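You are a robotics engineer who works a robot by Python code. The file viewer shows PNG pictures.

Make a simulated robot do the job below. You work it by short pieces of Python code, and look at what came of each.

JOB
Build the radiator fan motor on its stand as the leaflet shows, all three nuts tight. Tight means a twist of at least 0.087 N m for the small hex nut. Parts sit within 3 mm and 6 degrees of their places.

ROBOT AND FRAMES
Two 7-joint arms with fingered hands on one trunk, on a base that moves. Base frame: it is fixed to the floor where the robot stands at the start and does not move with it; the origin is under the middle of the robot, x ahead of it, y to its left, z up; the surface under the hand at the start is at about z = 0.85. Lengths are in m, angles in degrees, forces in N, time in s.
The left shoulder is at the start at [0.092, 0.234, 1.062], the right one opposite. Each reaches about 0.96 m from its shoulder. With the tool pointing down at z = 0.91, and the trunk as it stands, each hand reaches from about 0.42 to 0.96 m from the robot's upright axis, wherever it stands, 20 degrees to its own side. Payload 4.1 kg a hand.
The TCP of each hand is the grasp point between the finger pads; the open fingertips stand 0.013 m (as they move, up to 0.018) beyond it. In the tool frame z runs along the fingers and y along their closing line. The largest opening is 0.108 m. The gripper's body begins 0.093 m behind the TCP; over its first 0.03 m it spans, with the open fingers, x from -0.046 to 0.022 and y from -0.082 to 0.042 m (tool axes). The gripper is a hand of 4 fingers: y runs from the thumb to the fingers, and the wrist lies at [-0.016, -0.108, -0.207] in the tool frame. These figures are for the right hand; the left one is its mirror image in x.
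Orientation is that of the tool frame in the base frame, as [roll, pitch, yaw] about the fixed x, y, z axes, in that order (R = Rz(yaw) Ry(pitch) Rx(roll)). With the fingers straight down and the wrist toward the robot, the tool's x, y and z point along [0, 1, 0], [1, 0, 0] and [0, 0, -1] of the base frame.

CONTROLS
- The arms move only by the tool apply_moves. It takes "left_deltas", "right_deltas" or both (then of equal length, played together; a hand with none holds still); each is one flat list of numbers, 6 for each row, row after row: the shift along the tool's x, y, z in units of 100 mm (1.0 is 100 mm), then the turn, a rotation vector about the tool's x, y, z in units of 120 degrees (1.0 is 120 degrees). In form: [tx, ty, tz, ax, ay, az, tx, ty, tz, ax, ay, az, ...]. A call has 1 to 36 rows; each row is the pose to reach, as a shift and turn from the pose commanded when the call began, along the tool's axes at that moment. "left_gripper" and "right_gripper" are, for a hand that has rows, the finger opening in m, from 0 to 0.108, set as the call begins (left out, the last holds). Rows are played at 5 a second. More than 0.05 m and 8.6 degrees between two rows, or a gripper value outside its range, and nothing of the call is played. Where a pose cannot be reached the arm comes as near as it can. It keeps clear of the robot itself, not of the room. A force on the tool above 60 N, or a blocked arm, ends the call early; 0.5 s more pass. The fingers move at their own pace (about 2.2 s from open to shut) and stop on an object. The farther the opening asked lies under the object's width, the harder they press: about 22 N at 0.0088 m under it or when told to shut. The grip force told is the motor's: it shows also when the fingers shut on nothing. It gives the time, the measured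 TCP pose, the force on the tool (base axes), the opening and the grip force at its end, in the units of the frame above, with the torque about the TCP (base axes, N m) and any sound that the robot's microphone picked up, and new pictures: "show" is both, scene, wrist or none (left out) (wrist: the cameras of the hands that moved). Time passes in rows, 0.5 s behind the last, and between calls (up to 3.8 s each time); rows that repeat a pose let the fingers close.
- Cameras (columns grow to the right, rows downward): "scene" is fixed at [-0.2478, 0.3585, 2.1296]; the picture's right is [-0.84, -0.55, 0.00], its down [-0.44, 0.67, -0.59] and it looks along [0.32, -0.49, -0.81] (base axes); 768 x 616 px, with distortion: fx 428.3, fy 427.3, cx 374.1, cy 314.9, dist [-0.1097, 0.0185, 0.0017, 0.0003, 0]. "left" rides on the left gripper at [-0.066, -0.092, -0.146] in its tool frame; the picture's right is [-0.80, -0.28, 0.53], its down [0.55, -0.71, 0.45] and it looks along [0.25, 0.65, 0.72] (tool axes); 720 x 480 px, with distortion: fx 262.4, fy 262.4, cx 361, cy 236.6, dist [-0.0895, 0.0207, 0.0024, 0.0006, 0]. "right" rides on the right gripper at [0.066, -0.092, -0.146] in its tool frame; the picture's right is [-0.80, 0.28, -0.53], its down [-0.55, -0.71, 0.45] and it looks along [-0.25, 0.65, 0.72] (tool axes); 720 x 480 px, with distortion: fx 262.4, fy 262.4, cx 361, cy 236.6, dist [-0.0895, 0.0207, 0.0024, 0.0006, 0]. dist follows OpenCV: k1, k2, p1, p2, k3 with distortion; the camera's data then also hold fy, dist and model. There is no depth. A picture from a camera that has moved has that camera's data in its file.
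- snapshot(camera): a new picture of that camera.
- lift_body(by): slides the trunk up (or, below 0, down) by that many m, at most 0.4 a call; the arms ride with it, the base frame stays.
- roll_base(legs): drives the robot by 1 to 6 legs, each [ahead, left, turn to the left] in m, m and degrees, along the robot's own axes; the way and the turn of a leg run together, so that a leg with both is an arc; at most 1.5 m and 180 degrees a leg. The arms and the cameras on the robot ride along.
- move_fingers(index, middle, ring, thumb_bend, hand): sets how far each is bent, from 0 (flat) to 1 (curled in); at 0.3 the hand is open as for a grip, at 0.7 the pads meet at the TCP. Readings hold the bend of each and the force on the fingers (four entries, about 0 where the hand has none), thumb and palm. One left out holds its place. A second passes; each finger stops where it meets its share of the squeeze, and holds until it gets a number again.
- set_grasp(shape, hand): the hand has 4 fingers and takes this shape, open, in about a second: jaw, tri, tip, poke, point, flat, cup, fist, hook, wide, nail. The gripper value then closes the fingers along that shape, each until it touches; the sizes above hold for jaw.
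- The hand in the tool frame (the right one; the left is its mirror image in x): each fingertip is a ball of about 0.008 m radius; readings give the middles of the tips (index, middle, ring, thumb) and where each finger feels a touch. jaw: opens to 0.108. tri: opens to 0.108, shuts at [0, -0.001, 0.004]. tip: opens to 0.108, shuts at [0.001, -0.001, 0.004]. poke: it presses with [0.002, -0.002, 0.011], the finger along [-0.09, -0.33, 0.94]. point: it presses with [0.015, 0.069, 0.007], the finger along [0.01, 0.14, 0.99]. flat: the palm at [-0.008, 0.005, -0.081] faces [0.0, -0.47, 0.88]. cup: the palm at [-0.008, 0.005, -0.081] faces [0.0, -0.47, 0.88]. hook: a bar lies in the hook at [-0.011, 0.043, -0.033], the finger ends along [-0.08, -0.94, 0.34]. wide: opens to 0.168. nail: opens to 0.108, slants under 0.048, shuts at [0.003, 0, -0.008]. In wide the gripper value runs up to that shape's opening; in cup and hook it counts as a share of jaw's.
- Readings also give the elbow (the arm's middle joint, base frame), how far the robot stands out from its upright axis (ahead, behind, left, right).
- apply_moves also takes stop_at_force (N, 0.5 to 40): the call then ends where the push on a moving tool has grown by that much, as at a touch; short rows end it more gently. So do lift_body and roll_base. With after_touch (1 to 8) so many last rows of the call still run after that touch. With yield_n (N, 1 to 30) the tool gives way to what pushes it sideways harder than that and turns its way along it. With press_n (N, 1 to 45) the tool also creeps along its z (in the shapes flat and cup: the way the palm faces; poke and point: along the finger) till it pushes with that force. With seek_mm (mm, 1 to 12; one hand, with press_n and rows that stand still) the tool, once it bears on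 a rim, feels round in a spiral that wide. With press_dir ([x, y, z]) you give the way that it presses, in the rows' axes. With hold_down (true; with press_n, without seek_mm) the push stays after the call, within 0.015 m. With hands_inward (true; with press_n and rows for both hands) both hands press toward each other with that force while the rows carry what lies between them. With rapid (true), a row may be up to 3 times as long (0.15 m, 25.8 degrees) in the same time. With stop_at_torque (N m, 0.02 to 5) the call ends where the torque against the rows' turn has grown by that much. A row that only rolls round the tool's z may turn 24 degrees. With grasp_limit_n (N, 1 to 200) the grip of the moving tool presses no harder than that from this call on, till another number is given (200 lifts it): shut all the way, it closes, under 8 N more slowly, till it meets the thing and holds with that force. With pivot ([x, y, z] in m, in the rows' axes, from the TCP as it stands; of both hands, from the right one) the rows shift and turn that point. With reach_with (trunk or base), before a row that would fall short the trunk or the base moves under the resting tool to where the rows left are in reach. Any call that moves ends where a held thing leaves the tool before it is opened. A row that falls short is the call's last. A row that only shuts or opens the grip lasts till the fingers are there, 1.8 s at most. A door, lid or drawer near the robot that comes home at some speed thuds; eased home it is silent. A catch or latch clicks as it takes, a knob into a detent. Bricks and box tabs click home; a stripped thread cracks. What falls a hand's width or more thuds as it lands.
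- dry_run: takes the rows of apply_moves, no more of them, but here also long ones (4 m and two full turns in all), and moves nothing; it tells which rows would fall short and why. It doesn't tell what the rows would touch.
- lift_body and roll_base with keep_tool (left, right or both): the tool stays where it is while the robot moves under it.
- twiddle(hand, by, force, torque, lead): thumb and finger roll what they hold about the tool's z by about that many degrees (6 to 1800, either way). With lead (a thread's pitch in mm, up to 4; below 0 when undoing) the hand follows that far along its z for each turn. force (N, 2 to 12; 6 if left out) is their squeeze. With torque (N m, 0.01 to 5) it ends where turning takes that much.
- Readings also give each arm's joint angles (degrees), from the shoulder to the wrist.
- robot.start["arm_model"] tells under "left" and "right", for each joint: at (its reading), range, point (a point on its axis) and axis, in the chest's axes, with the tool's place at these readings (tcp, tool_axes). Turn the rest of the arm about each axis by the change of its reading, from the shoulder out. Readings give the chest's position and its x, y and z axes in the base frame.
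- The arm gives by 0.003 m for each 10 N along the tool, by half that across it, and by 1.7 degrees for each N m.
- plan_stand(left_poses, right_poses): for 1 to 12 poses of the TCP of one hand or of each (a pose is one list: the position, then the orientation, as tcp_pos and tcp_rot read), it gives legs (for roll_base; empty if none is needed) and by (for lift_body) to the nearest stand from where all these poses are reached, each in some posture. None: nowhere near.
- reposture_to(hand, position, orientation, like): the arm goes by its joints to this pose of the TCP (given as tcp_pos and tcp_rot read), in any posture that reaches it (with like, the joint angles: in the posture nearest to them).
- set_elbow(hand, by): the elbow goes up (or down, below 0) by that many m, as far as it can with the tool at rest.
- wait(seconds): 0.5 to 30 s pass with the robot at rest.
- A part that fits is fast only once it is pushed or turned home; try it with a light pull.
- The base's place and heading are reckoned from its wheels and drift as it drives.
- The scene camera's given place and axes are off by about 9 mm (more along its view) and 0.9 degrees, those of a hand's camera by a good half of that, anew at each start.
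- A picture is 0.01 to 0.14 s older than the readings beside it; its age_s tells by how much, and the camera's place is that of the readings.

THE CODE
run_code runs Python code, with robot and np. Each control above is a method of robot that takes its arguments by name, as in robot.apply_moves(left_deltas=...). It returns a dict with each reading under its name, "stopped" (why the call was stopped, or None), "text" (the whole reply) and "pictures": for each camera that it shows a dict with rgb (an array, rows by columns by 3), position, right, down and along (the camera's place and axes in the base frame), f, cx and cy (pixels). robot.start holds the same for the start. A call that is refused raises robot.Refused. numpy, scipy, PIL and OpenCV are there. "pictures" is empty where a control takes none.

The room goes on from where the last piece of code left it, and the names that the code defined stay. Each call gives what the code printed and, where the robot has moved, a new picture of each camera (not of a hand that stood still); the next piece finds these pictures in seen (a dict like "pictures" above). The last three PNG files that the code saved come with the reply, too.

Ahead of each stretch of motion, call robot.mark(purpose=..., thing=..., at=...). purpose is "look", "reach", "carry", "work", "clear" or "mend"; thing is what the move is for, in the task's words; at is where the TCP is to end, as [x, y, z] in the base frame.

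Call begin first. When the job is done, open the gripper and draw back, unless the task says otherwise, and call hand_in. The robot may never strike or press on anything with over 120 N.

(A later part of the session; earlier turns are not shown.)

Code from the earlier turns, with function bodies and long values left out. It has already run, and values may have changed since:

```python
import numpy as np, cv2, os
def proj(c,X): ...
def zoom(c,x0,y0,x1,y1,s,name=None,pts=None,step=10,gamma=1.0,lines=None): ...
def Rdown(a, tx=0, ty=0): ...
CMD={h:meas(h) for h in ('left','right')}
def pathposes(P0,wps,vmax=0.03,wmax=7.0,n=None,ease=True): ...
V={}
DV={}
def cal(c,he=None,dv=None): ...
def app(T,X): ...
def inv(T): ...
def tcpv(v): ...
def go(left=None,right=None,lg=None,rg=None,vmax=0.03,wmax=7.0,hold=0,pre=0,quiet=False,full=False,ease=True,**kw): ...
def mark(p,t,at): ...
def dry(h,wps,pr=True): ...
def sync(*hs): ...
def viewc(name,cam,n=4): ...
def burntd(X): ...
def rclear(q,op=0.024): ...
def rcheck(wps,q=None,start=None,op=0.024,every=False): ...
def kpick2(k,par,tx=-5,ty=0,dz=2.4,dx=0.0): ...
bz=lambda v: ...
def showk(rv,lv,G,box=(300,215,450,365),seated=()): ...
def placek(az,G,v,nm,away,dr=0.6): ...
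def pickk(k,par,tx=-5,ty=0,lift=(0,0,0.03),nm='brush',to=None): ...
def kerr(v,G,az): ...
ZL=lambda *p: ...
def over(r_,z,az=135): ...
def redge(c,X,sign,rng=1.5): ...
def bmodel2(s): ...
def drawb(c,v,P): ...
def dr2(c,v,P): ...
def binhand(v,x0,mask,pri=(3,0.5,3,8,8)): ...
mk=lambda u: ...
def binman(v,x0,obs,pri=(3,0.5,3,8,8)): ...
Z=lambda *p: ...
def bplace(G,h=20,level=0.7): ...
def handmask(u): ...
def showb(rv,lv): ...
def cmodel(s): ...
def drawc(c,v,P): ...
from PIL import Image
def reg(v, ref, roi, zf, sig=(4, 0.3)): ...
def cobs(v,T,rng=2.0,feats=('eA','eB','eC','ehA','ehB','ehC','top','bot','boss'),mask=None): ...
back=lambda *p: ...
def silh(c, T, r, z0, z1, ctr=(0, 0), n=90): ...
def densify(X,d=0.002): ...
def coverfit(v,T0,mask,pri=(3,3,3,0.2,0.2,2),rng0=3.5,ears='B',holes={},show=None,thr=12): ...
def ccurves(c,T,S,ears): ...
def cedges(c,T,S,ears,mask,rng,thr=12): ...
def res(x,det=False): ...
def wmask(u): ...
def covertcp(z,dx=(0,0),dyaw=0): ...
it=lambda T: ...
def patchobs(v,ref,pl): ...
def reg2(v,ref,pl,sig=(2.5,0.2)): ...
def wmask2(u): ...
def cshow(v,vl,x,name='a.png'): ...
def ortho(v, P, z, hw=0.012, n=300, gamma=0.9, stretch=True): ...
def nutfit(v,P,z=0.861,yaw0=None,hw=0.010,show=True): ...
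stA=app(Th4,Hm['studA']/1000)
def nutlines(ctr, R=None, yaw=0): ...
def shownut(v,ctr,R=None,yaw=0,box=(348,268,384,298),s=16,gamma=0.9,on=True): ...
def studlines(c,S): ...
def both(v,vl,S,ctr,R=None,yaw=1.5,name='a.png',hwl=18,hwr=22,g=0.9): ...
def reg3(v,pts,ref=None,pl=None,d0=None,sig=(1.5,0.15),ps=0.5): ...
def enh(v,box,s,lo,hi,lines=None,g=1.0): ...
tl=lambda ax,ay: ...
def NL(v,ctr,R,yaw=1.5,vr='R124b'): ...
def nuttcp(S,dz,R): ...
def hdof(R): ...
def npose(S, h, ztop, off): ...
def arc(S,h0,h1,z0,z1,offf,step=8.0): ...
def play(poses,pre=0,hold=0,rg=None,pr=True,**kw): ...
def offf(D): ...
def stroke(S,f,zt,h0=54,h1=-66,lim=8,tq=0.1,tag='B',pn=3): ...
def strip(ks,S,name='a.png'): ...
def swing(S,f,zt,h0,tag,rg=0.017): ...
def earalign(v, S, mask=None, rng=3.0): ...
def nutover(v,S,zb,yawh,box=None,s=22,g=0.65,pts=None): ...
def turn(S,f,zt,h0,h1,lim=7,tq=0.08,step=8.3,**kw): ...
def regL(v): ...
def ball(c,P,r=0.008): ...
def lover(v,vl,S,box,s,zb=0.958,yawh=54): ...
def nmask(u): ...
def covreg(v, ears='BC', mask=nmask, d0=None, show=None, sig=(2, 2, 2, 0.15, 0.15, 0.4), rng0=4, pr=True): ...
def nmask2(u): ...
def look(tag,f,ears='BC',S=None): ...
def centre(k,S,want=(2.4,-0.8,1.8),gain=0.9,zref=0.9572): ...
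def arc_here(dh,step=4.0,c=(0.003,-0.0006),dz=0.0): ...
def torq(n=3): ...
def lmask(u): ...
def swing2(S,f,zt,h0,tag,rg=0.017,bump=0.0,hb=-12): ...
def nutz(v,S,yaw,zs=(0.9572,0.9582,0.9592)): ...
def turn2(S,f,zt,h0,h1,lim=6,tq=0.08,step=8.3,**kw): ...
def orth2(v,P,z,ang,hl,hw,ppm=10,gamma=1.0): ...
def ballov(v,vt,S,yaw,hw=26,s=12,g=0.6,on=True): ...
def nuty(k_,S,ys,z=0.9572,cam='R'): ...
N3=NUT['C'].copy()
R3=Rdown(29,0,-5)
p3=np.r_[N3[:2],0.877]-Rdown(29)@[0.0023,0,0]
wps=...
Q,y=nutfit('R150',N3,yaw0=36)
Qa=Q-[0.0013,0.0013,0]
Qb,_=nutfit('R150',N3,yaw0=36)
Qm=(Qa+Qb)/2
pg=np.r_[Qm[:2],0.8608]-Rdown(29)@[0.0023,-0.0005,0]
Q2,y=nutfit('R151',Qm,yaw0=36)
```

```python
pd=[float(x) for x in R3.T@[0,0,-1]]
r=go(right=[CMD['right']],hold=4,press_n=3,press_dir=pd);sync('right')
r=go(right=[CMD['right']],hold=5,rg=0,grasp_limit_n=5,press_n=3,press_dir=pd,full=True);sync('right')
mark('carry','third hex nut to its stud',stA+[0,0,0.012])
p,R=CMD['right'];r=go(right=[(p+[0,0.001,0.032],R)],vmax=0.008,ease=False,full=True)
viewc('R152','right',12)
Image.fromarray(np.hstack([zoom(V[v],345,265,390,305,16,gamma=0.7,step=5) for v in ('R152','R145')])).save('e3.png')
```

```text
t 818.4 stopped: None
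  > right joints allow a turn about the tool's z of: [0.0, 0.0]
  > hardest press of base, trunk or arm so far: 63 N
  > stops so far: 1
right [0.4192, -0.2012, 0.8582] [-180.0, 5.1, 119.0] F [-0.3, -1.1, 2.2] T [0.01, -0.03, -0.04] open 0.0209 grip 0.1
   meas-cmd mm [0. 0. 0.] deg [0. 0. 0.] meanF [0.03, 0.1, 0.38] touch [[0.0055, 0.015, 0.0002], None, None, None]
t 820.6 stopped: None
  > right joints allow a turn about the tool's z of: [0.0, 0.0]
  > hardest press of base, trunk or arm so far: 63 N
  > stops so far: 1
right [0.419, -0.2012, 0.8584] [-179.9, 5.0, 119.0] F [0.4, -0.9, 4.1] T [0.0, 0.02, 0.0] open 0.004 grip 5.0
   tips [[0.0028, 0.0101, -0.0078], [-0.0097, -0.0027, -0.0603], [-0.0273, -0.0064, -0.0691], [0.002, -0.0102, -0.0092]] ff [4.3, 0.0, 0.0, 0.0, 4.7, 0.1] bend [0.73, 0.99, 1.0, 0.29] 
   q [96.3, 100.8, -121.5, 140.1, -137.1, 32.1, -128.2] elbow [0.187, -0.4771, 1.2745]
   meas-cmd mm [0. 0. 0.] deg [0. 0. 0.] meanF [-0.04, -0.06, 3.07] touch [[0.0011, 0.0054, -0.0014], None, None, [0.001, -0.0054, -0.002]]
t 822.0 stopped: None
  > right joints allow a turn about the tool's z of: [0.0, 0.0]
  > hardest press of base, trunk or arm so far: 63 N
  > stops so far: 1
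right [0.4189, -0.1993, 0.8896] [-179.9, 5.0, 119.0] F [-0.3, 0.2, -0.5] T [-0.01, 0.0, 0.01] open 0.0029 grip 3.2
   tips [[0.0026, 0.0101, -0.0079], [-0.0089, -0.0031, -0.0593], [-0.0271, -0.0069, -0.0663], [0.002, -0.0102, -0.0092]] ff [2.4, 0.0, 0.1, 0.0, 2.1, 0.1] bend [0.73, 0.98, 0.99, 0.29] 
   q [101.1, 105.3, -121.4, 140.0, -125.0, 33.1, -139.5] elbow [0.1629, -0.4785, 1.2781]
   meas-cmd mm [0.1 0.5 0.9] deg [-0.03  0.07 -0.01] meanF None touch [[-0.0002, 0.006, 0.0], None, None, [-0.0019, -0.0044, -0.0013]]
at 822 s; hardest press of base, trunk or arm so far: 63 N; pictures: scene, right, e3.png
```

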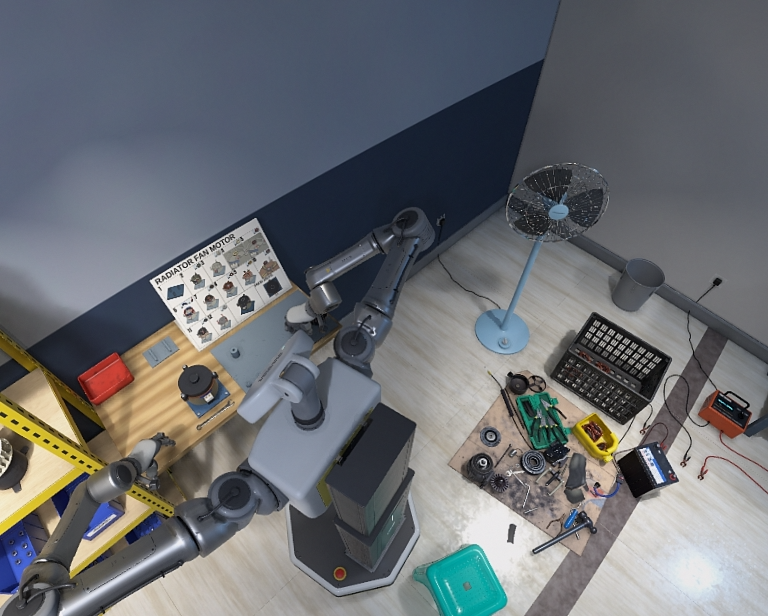

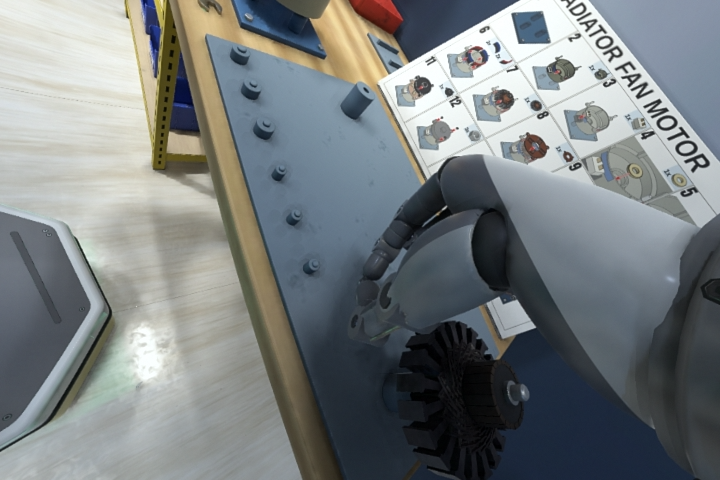

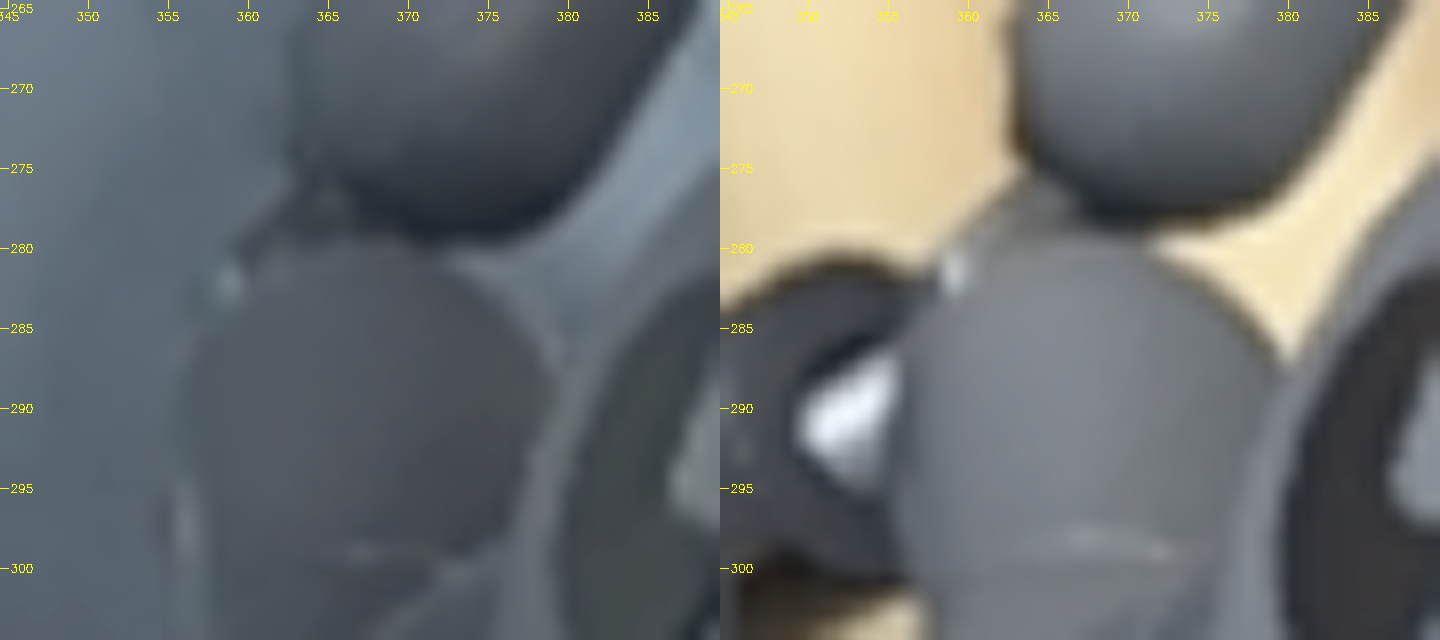

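```python
RA=Rdown(30,0,-5);offA=np.array([1.3,1.3,-1.2])/1000
pA=stA+[0,0,0.008]-RA@np.array([0.0023,0.0005,0.003])-offA
p,R=CMD['right']
wps=[(p+[0.004,0.012,0.04],R),(np.array([0.455,-0.09,0.985]),Rdown(26,0,-5)),(pA+[-0.004,-0.02,0.016],RA),(pA,RA)]
rcheck(wps,op=0.004);dry('right',pathposes(CMD['right'],wps,0.025,7))
r=go(right=wps,vmax=0.025,wmax=7,hold=1,full=True)
viewc('R153','right',12);viewc('L153','left',12);DV['L153']=DV['L145'].copy()
covreg('R153',ears='BC',mask=nmask2,d0=np.r_[offA*1000,0,0,0])
both('R153','L153',stA,(2.3,0.5,-2),None,name='e4.png')
```

```text
min clear: hand-leaflet 0.188 arm-leaflet 0.292 burnt 0.019 [ 113.   49.  -99.  123. -113.   55. -103.]
every row is in reach
t 827.0 stopped: None
  > right joints allow a turn about the tool's z of: [330.0, -30.0]
  > hardest press of base, trunk or arm so far: 63 N
  > stops so far: 1
right [0.5211, 0.0965, 0.9787] [-179.9, 4.9, 119.8] F [0.4, 0.1, -0.1] T [0.03, 0.01, 0.02] open 0.0022 grip 2.4
   tips [[0.0031, 0.009, -0.0076], [-0.0088, -0.003, -0.0575], [-0.0271, -0.0069, -0.0663], [0.002, -0.0102, -0.0092]] ff [2.3, 0.0, 0.0, 0.1, 2.3, 0.0] bend [0.73, 0.97, 0.99, 0.29] 
   q [113.8, 49.6, -99.5, 123.5, -112.7, 55.0, -101.8] elbow [0.4291, -0.2441, 1.3562]
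   meas-cmd mm [ 2.2 -0.7 -0.1] deg [ 0.04  0.14 -0.21] meanF None touch [[-0.0003, 0.0057, 0.0], None, None, [-0.0023, -0.0043, -0.0014]]
n49 0.01/0.08; n53 0.06/0.29; n24 -0.03/0.11; 
 R153 [ 3.23  1.12 -1.19  0.01 -0.    0.14] sd z 0.45 true z 0.9776 meas 0.9787 ear top in tool [[4.9, -1.1, 20.1]]
nut underside - stud top (mm) [ 1.93 -0.18  8.01]
at 827 s; hardest press of base, trunk or arm so far: 63 N; pictures: scene, right, e4.png
```

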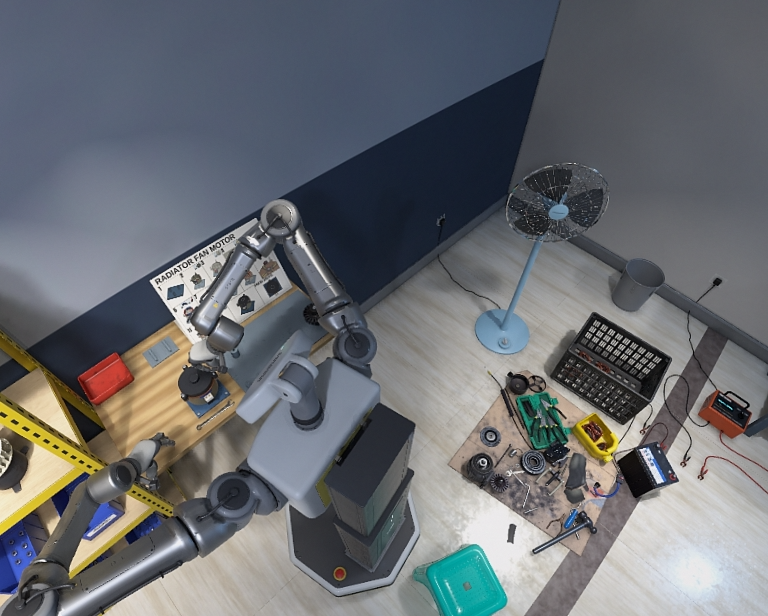

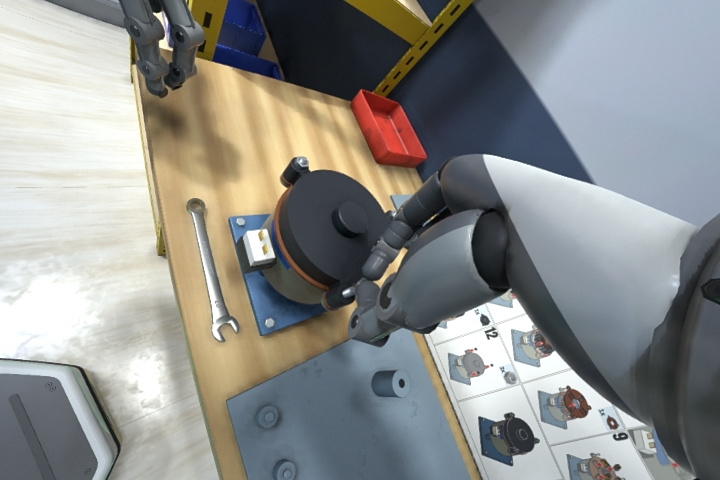

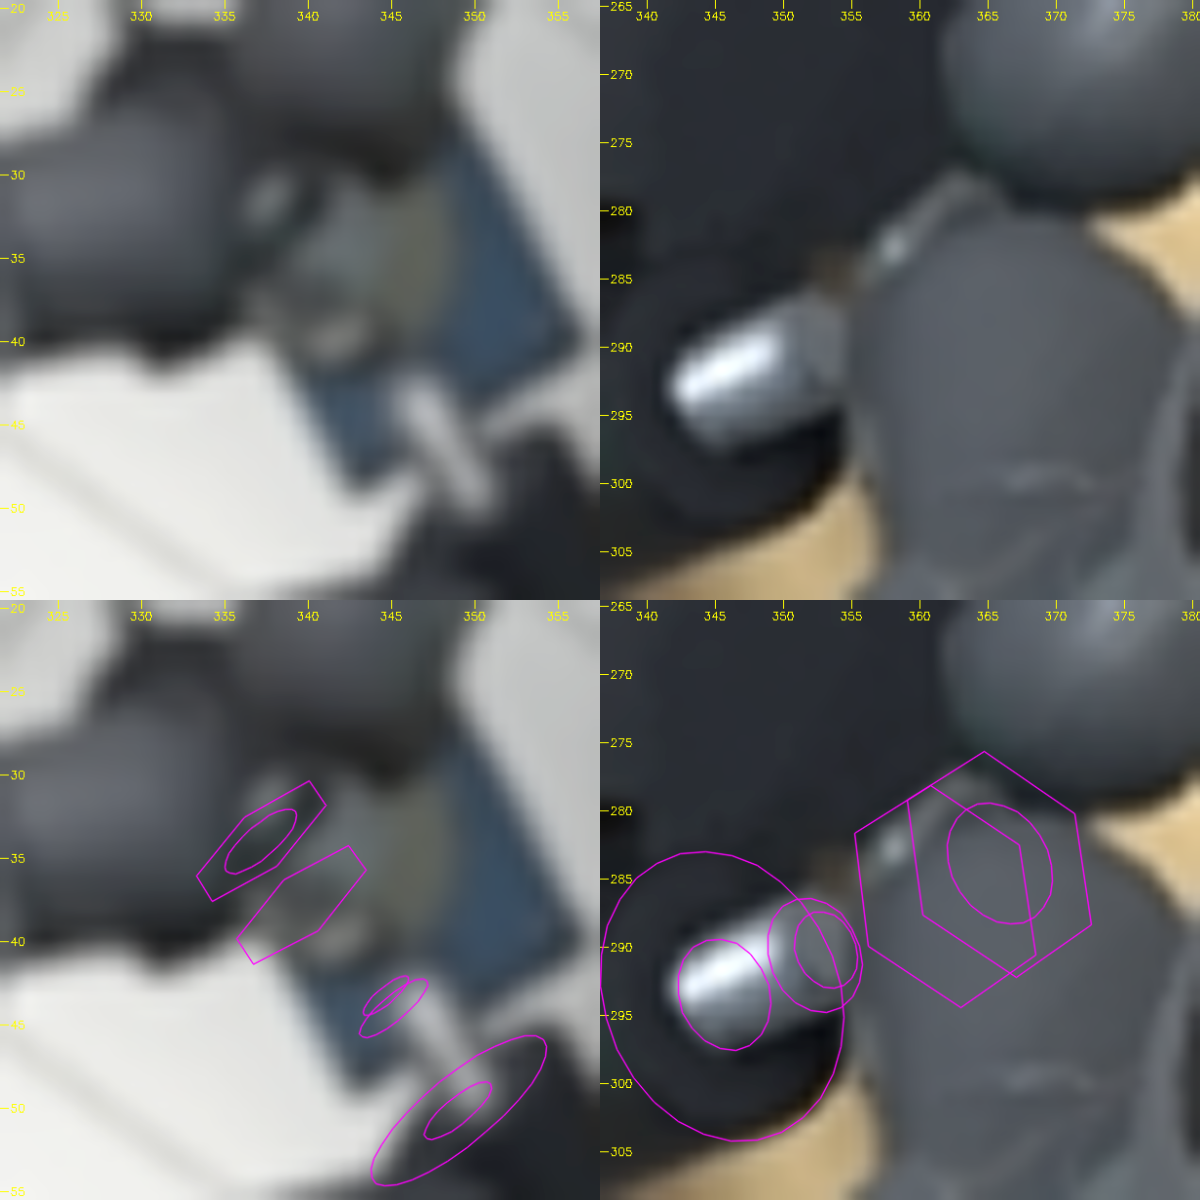

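```python
def two(v,vl,S,ctr,R,yaw=1.5,off=(0,0),on=True):
    T=tcpv(v);L3=[app(T,X) for X in nutlines(np.array(ctr)/1000,R,yaw)];P=app(T,np.array(ctr)/1000);ims=[]
    for k,hw,o in ((vl,11,off),(v,14,(0,0))):
        c=cal(k);u=(proj(c,app(T,np.array([0.002,0,0.001])))+o).astype(int)
        im=dict(V[k]);sub=V[k]['rgb'][u[1]-hw:u[1]+hw,u[0]-hw:u[0]+hw].astype(float);lo,hi=np.percentile(sub,[1,88]);im['rgb']=(np.clip((V[k]['rgb']-lo)/(hi-lo),0,1)*255).astype(np.uint8)
        ims.append(cv2.resize(zoom(im,u[0]-hw,u[1]-hw,u[0]+hw,u[1]+hw,20,gamma=0.8,step=5,lines=[np.array(proj(c,X))+o for X in L3]+[np.array(l)+o for l in studlines(c,S)] if on else None),(440,440)))
    return np.vstack(ims)
o=(1.6,-0.6)
Image.fromarray(np.hstack([two('R153','L153',stA,(2.3,0.5,-2),np.eye(3),off=o,on=False)]+[two('R153','L153',stA,c_,tl(0,a),off=o) for c_,a in (((2.3,0.5,-1.5),0),((3,0.5,-1.5),-20),((1.5,0.5,-1.5),20))])).save('e5.png')
```

```text
at 827 s; hardest press of base, trunk or arm so far: 63 N; pictures: e5.png
```

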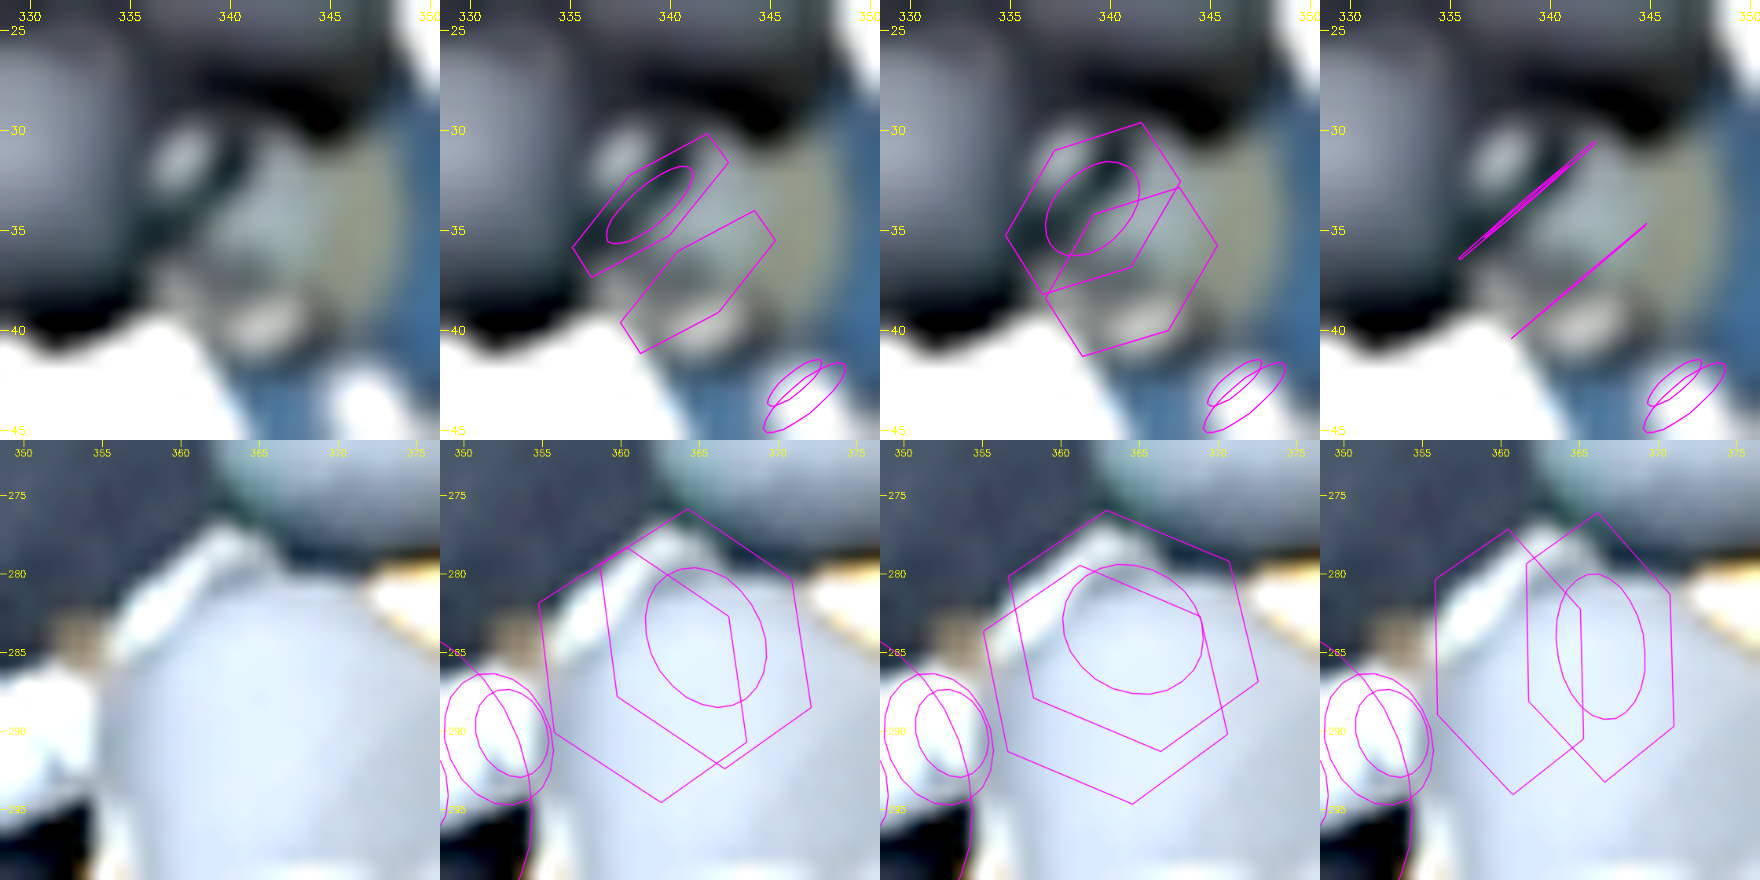

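```python
ct3=np.array([2.5,0.2,-1.8])
d=app(tcpv('R153'),ct3/1000+[0,0,0.005])-stA;print(d)
p,R=CMD['right'];r=go(right=[(p-d+[0,0,0.002],R)],vmax=0.003,hold=1)
viewc('R154','right',12);viewc('L154','left',12);DV['L154']=DV['L145'].copy()
covreg('R154',ears='BC',mask=nmask2,d0=DV['R153'])
both('R154','L154',stA,ct3,None,name='e6.png')
```

```text
[ 0.0016 -0.0002  0.0078]
t 828.3 stopped: None
  > right joints allow a turn about the tool's z of: [330.0, -40.0]
  > hardest press of base, trunk or arm so far: 63 N
  > stops so far: 1
right [0.5181, 0.0974, 0.9735] [180.0, 4.8, 119.9] F [0.6, 0.4, 0.3] T [0.01, -0.01, 0.01] open 0.0021 grip 3.1
   meas-cmd mm [0.7 0.  0.5] deg [ 0.17  0.1  -0.1 ] meanF None touch [[0.0002, 0.0056, -0.0003], None, None, [-0.0019, -0.0035, -0.0008]]
n47 -0.00/0.08; n52 0.04/0.21; n25 0.01/0.06; 
 R154 [ 2.68  1.44 -0.74  0.   -0.    0.2 ] sd z 0.45 true z 0.9723 meas 0.9735 ear top in tool [[3.0, 0.5, 14.9]]
nut underside - stud top (mm) [-0.55  0.32  2.45]
at 828 s; hardest press of base, trunk or arm so far: 63 N; pictures: scene, right, e6.png
```

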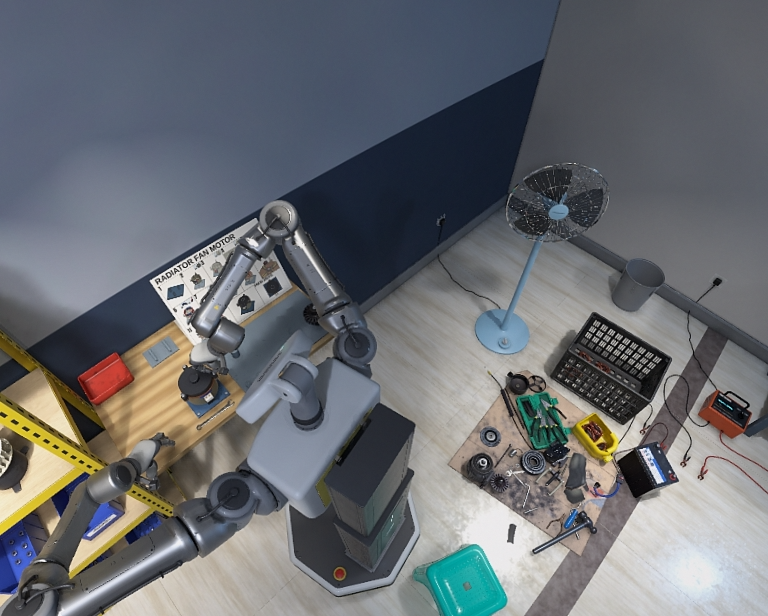

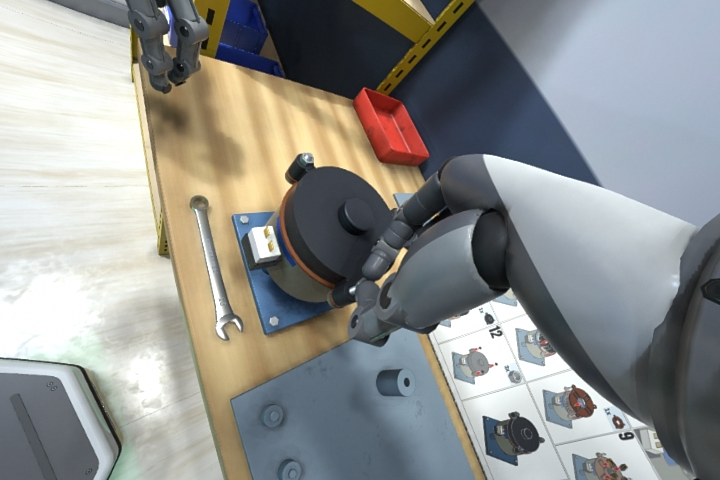

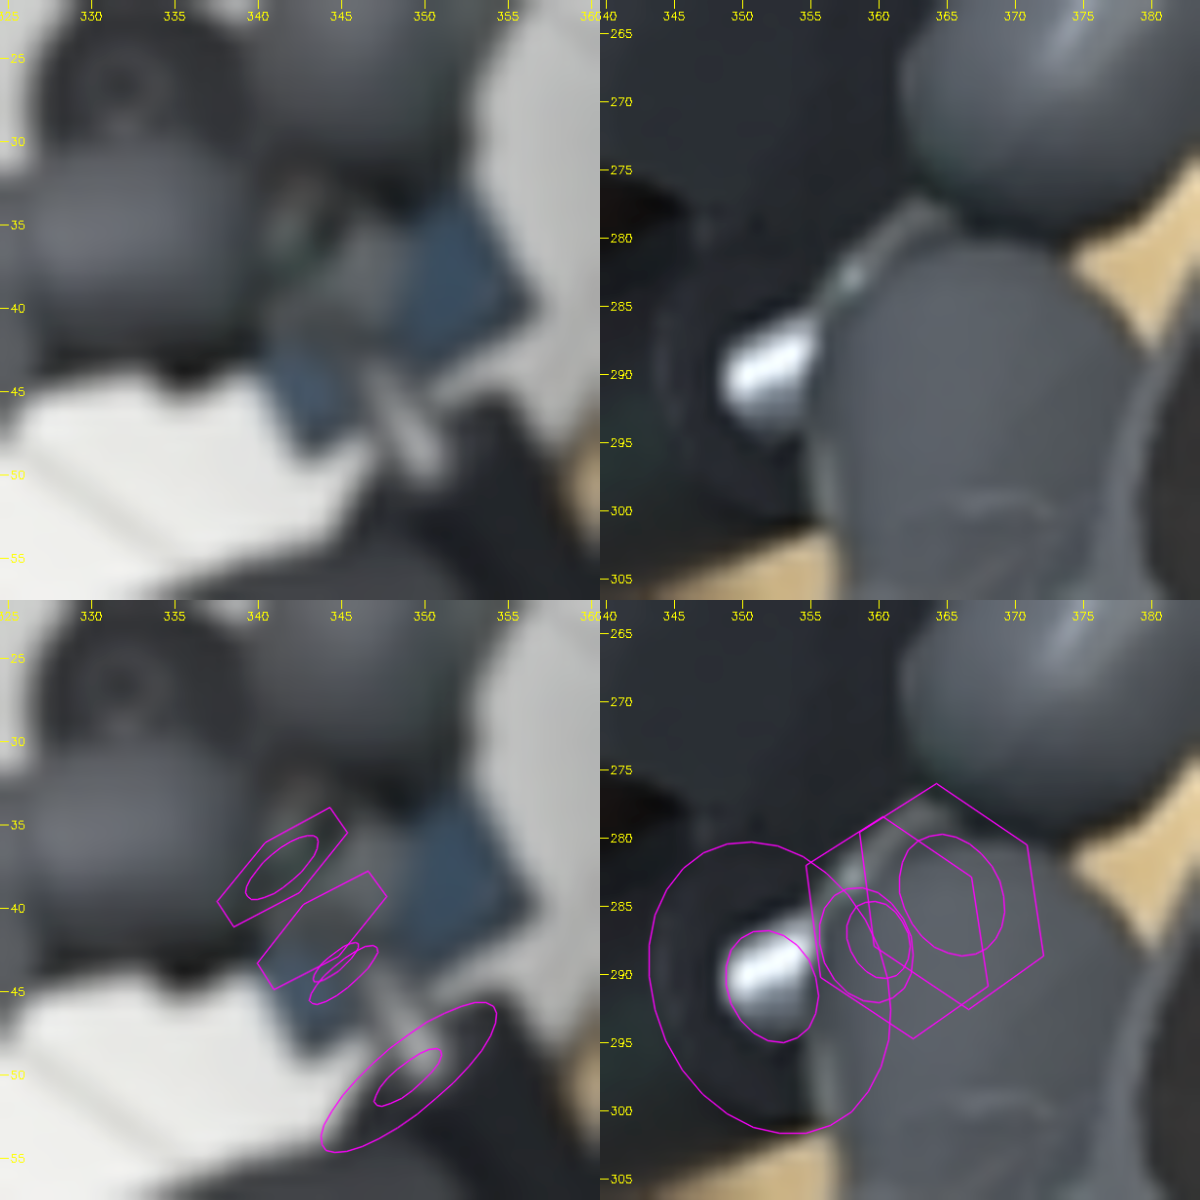

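```python
p,R=CMD['right'];p2=p+[0.0003,-0.0002,0];pd=[float(x) for x in R.T@[0,0,-1]]
mark('carry','third hex nut onto its stud',p2-[0,0,0.007])
r=go(right=[(p2,R)],hold=6,press_n=3,press_dir=pd,full=True);sync('right');print(CMD['right'][0])
viewc('R155','right',12);viewc('L155','left',12);DV['L155']=DV['L145'].copy()
covreg('R155',ears='BC',mask=nmask2,d0=DV['R154'])
both('R155','L155',stA,ct3,None,name='e7.png')
```

```text
t 830.2 stopped: None
  > right joints allow a turn about the tool's z of: [330.0, -40.0]
  > hardest press of base, trunk or arm so far: 63 N
  > stops so far: 1
right [0.5173, 0.097, 0.9679] [-180.0, 4.9, 119.9] F [2.0, 0.8, 0.5] T [-0.01, -0.02, 0.01] open 0.002 grip 3.1
   tips [[0.0027, 0.0096, -0.0068], [-0.0085, -0.0031, -0.0593], [-0.0267, -0.0065, -0.0668], [0.002, -0.0102, -0.0092]] ff [4.3, 0.0, 0.0, 0.0, 2.4, 0.0] bend [0.73, 0.98, 0.99, 0.29] 
   q [112.7, 48.8, -99.6, 124.1, -114.8, 55.5, -100.0] elbow [0.436, -0.2402, 1.3511]
   meas-cmd mm [0. 0. 0.] deg [0. 0. 0.] meanF [0.75, 0.51, 0.69] touch [[0.0002, 0.0065, 0.0001], None, None, [-0.0011, -0.004, -0.0008]]
[0.5178 0.0974 0.9674]
n47 0.03/0.10; n50 0.04/0.16; n26 -0.05/0.09; 
 R155 [ 2.57  1.02 -0.4   0.01 -0.05  0.34] sd z 0.44 true z 0.9670 meas 0.9679 ear top in tool [[3.0, 0.4, 9.6]]
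nut underside - stud top (mm) [-0.22 -0.06 -2.81]
at 830 s; hardest press of base, trunk or arm so far: 63 N; pictures: scene, right, e7.png
```

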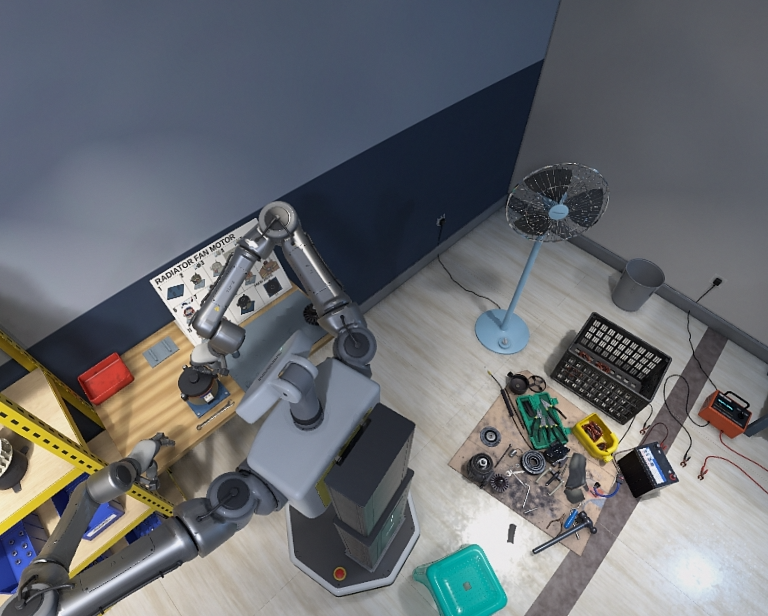

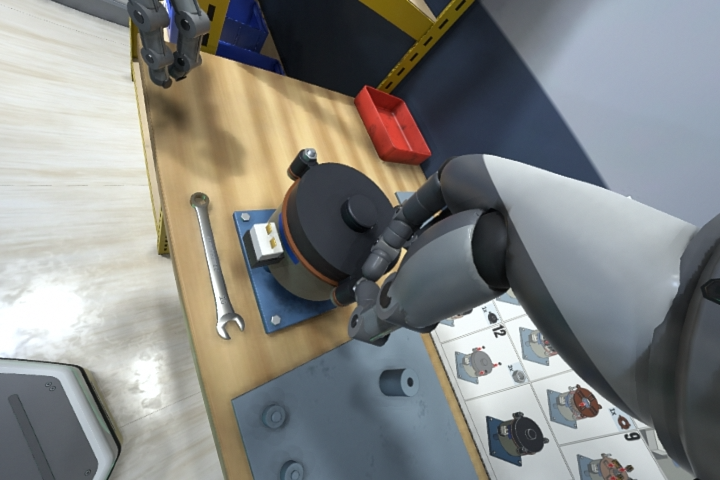

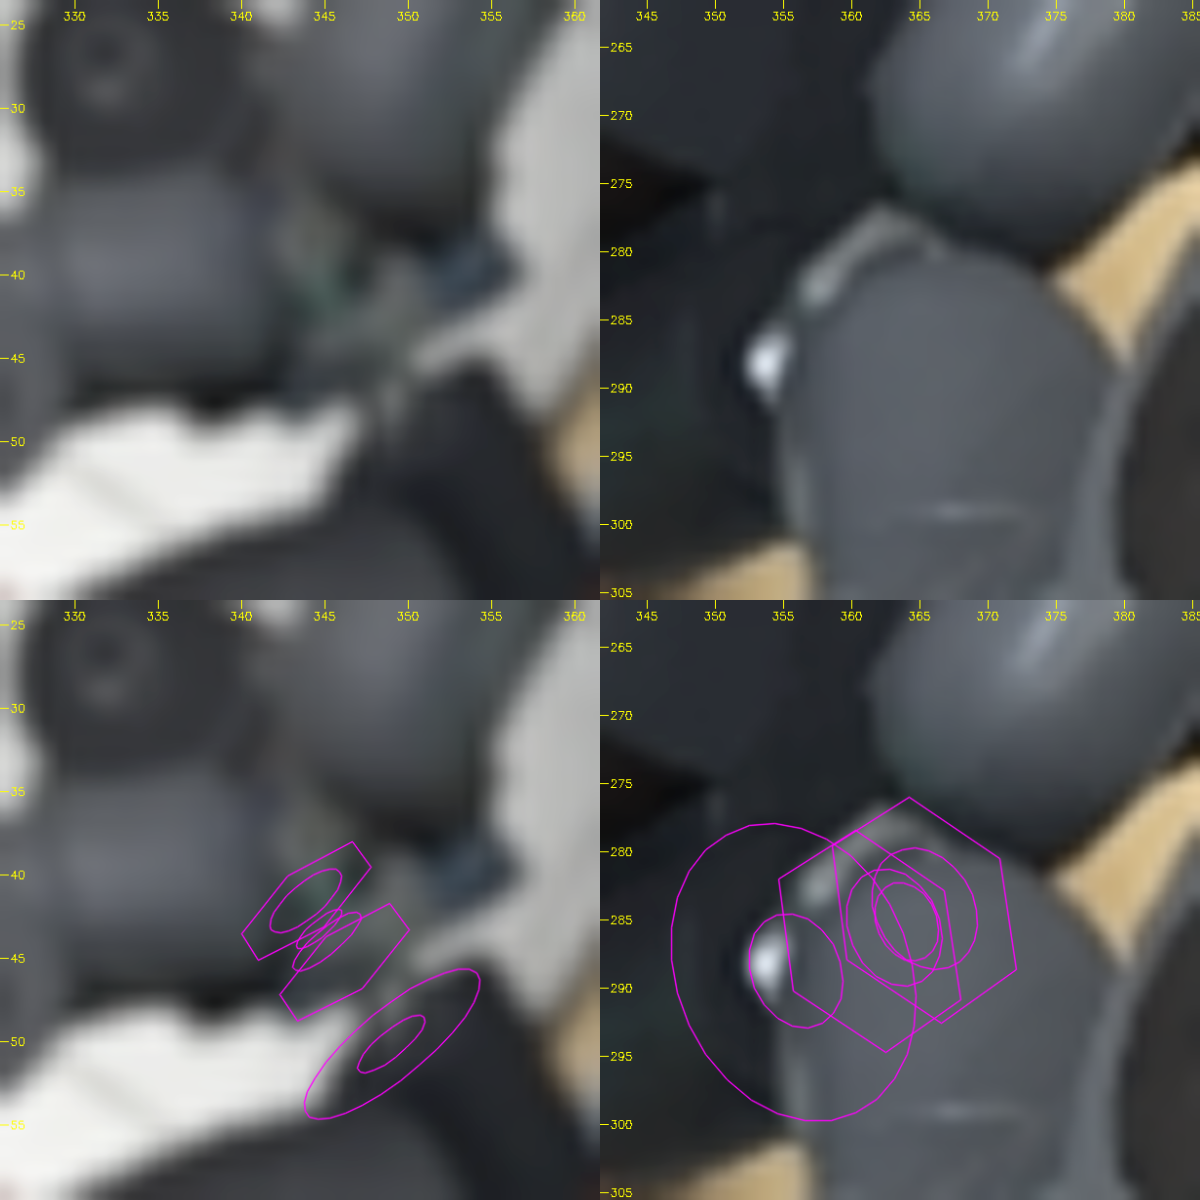

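```python
p,R=CMD['right'];c0=p+R@[0.0026,0.0003,0.0];Rn=Rdown(30)
pn=c0-Rn@[0.0026,0.0003,0.0]+[0,0,-0.0008]
r=go(right=[(pn,Rn)],wmax=2,hold=3,press_n=3,full=True);sync('right');print(CMD['right'][0])
viewc('R156','right',12);viewc('L156','left',12);DV['L156']=DV['L145'].copy()
covreg('R156',ears='BC',mask=nmask2,d0=DV['R155'])
both('R156','L156',stA,ct3,None,name='e8.png')
```

```text
t 831.6 stopped: stopped in row 5 (right hand): the held thing left the tool; the commanded pose is now the measured one
  > right joints allow a turn about the tool's z of: [330.0, -30.0]
  > hardest press of base, trunk or arm so far: 63 N
  > stops so far: 1
  > stopped in row 5 (right hand): the held thing left the tool; the commanded pose is now the measured one
right [0.5187, 0.0984, 0.9664] [-179.8, 1.0, 119.9] F [3.9, 1.3, 1.6] T [-0.02, 0.0, 0.0] open 0.0004 grip 5.2
   tips [[0.0034, 0.0088, -0.007], [-0.009, -0.0026, -0.0601], [-0.0266, -0.0055, -0.069], [0.0034, -0.0059, -0.0103]] ff [4.5, 0.0, 0.0, 0.1, 0.0, 0.0] bend [0.73, 0.99, 1.0, 0.31] 
   q [110.8, 50.9, -99.1, 123.6, -114.1, 52.0, -101.1] elbow [0.4345, -0.2539, 1.3425]
   meas-cmd mm [0. 0. 0.] deg [0. 0. 0.] meanF None touch [[-0.0014, 0.0042, -0.0015], None, None, None]
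[0.5185 0.0981 0.966 ]
n46 0.02/0.17; n50 0.00/0.20; n24 -0.00/0.07; 
 R156 [ 3.37  1.64 -1.63 -0.05 -0.05  0.65] sd z 0.46 true z 0.9644 meas 0.9664 ear top in tool [[1.9, -1.5, 7.1]]
nut underside - stud top (mm) [ 1.14  1.39 -5.31]
at 832 s; hardest press of base, trunk or arm so far: 63 N; pictures: scene, right, e8.png
```

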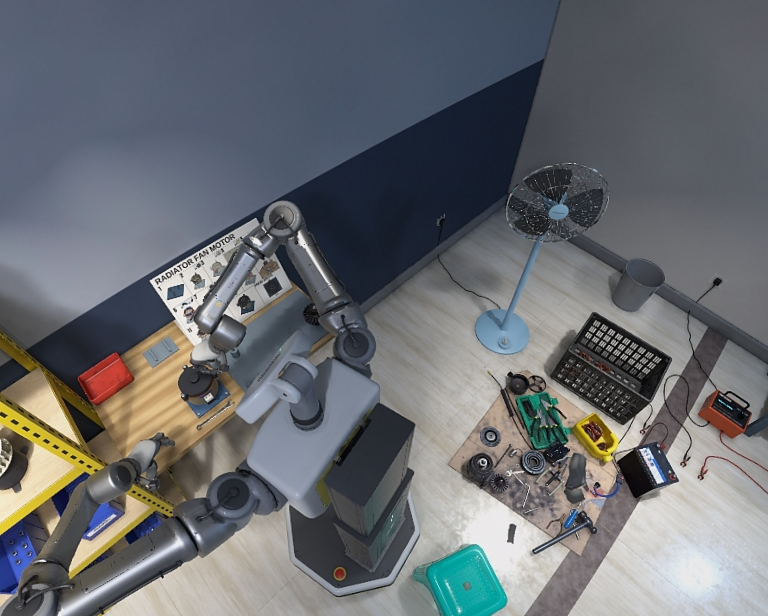

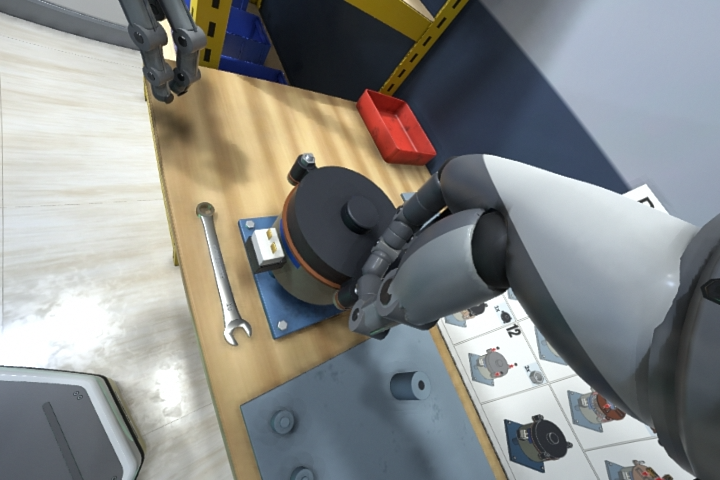

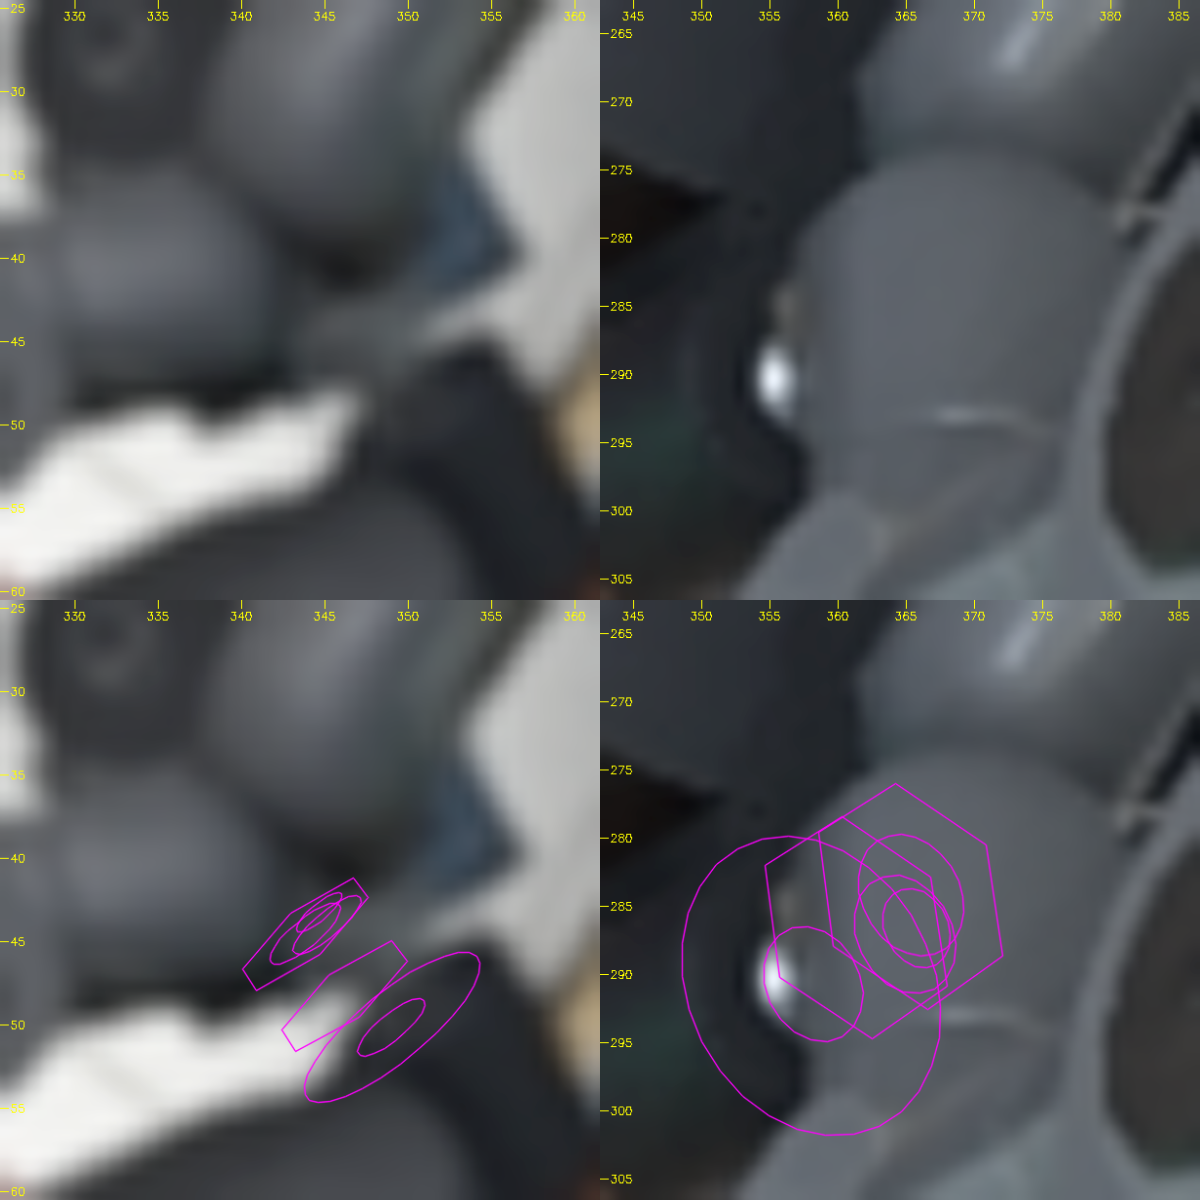

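```python
OFFA={30:[2.8,1.3,-1.2]};fA=offf(OFFA)
mark('work','third hex nut: run it down the stud',stA-[0,0,0.007])
r=play([npose(stA,30,0.9635,fA(30)),npose(stA,30,0.9624,fA(30))],pre=3,hold=1,rg=0.018)
k=look('A',fA,ears='BC')
Image.fromarray(np.vstack([nuty(k,stA,(15,30,45),0.9618),nuty(k,stA,(15,30,45),0.9618,'L')])).save('e9.png')
```

```text
t 833.6 hd 29.9 z 0.9638 op 0.0188 g 0.1 F [0.3, -0.3, 0.3] T [0.01, -0.01, -0.01] tips [[1.8, 16.7, -7.6], [0.5, -17.7, -8.9]] touch []  
n48 0.03/0.17; n50 0.02/0.20; n25 -0.01/0.10; 
 RA0 [ 2.14  1.01 -0.9  -0.04 -0.01  0.35] sd z 0.45 true z 0.9627 meas 0.9638 ear top in tool [[2.3, -0.1, 5.5]]
at 834 s; hardest press of base, trunk or arm so far: 63 N; pictures: scene, right, e9.png
```

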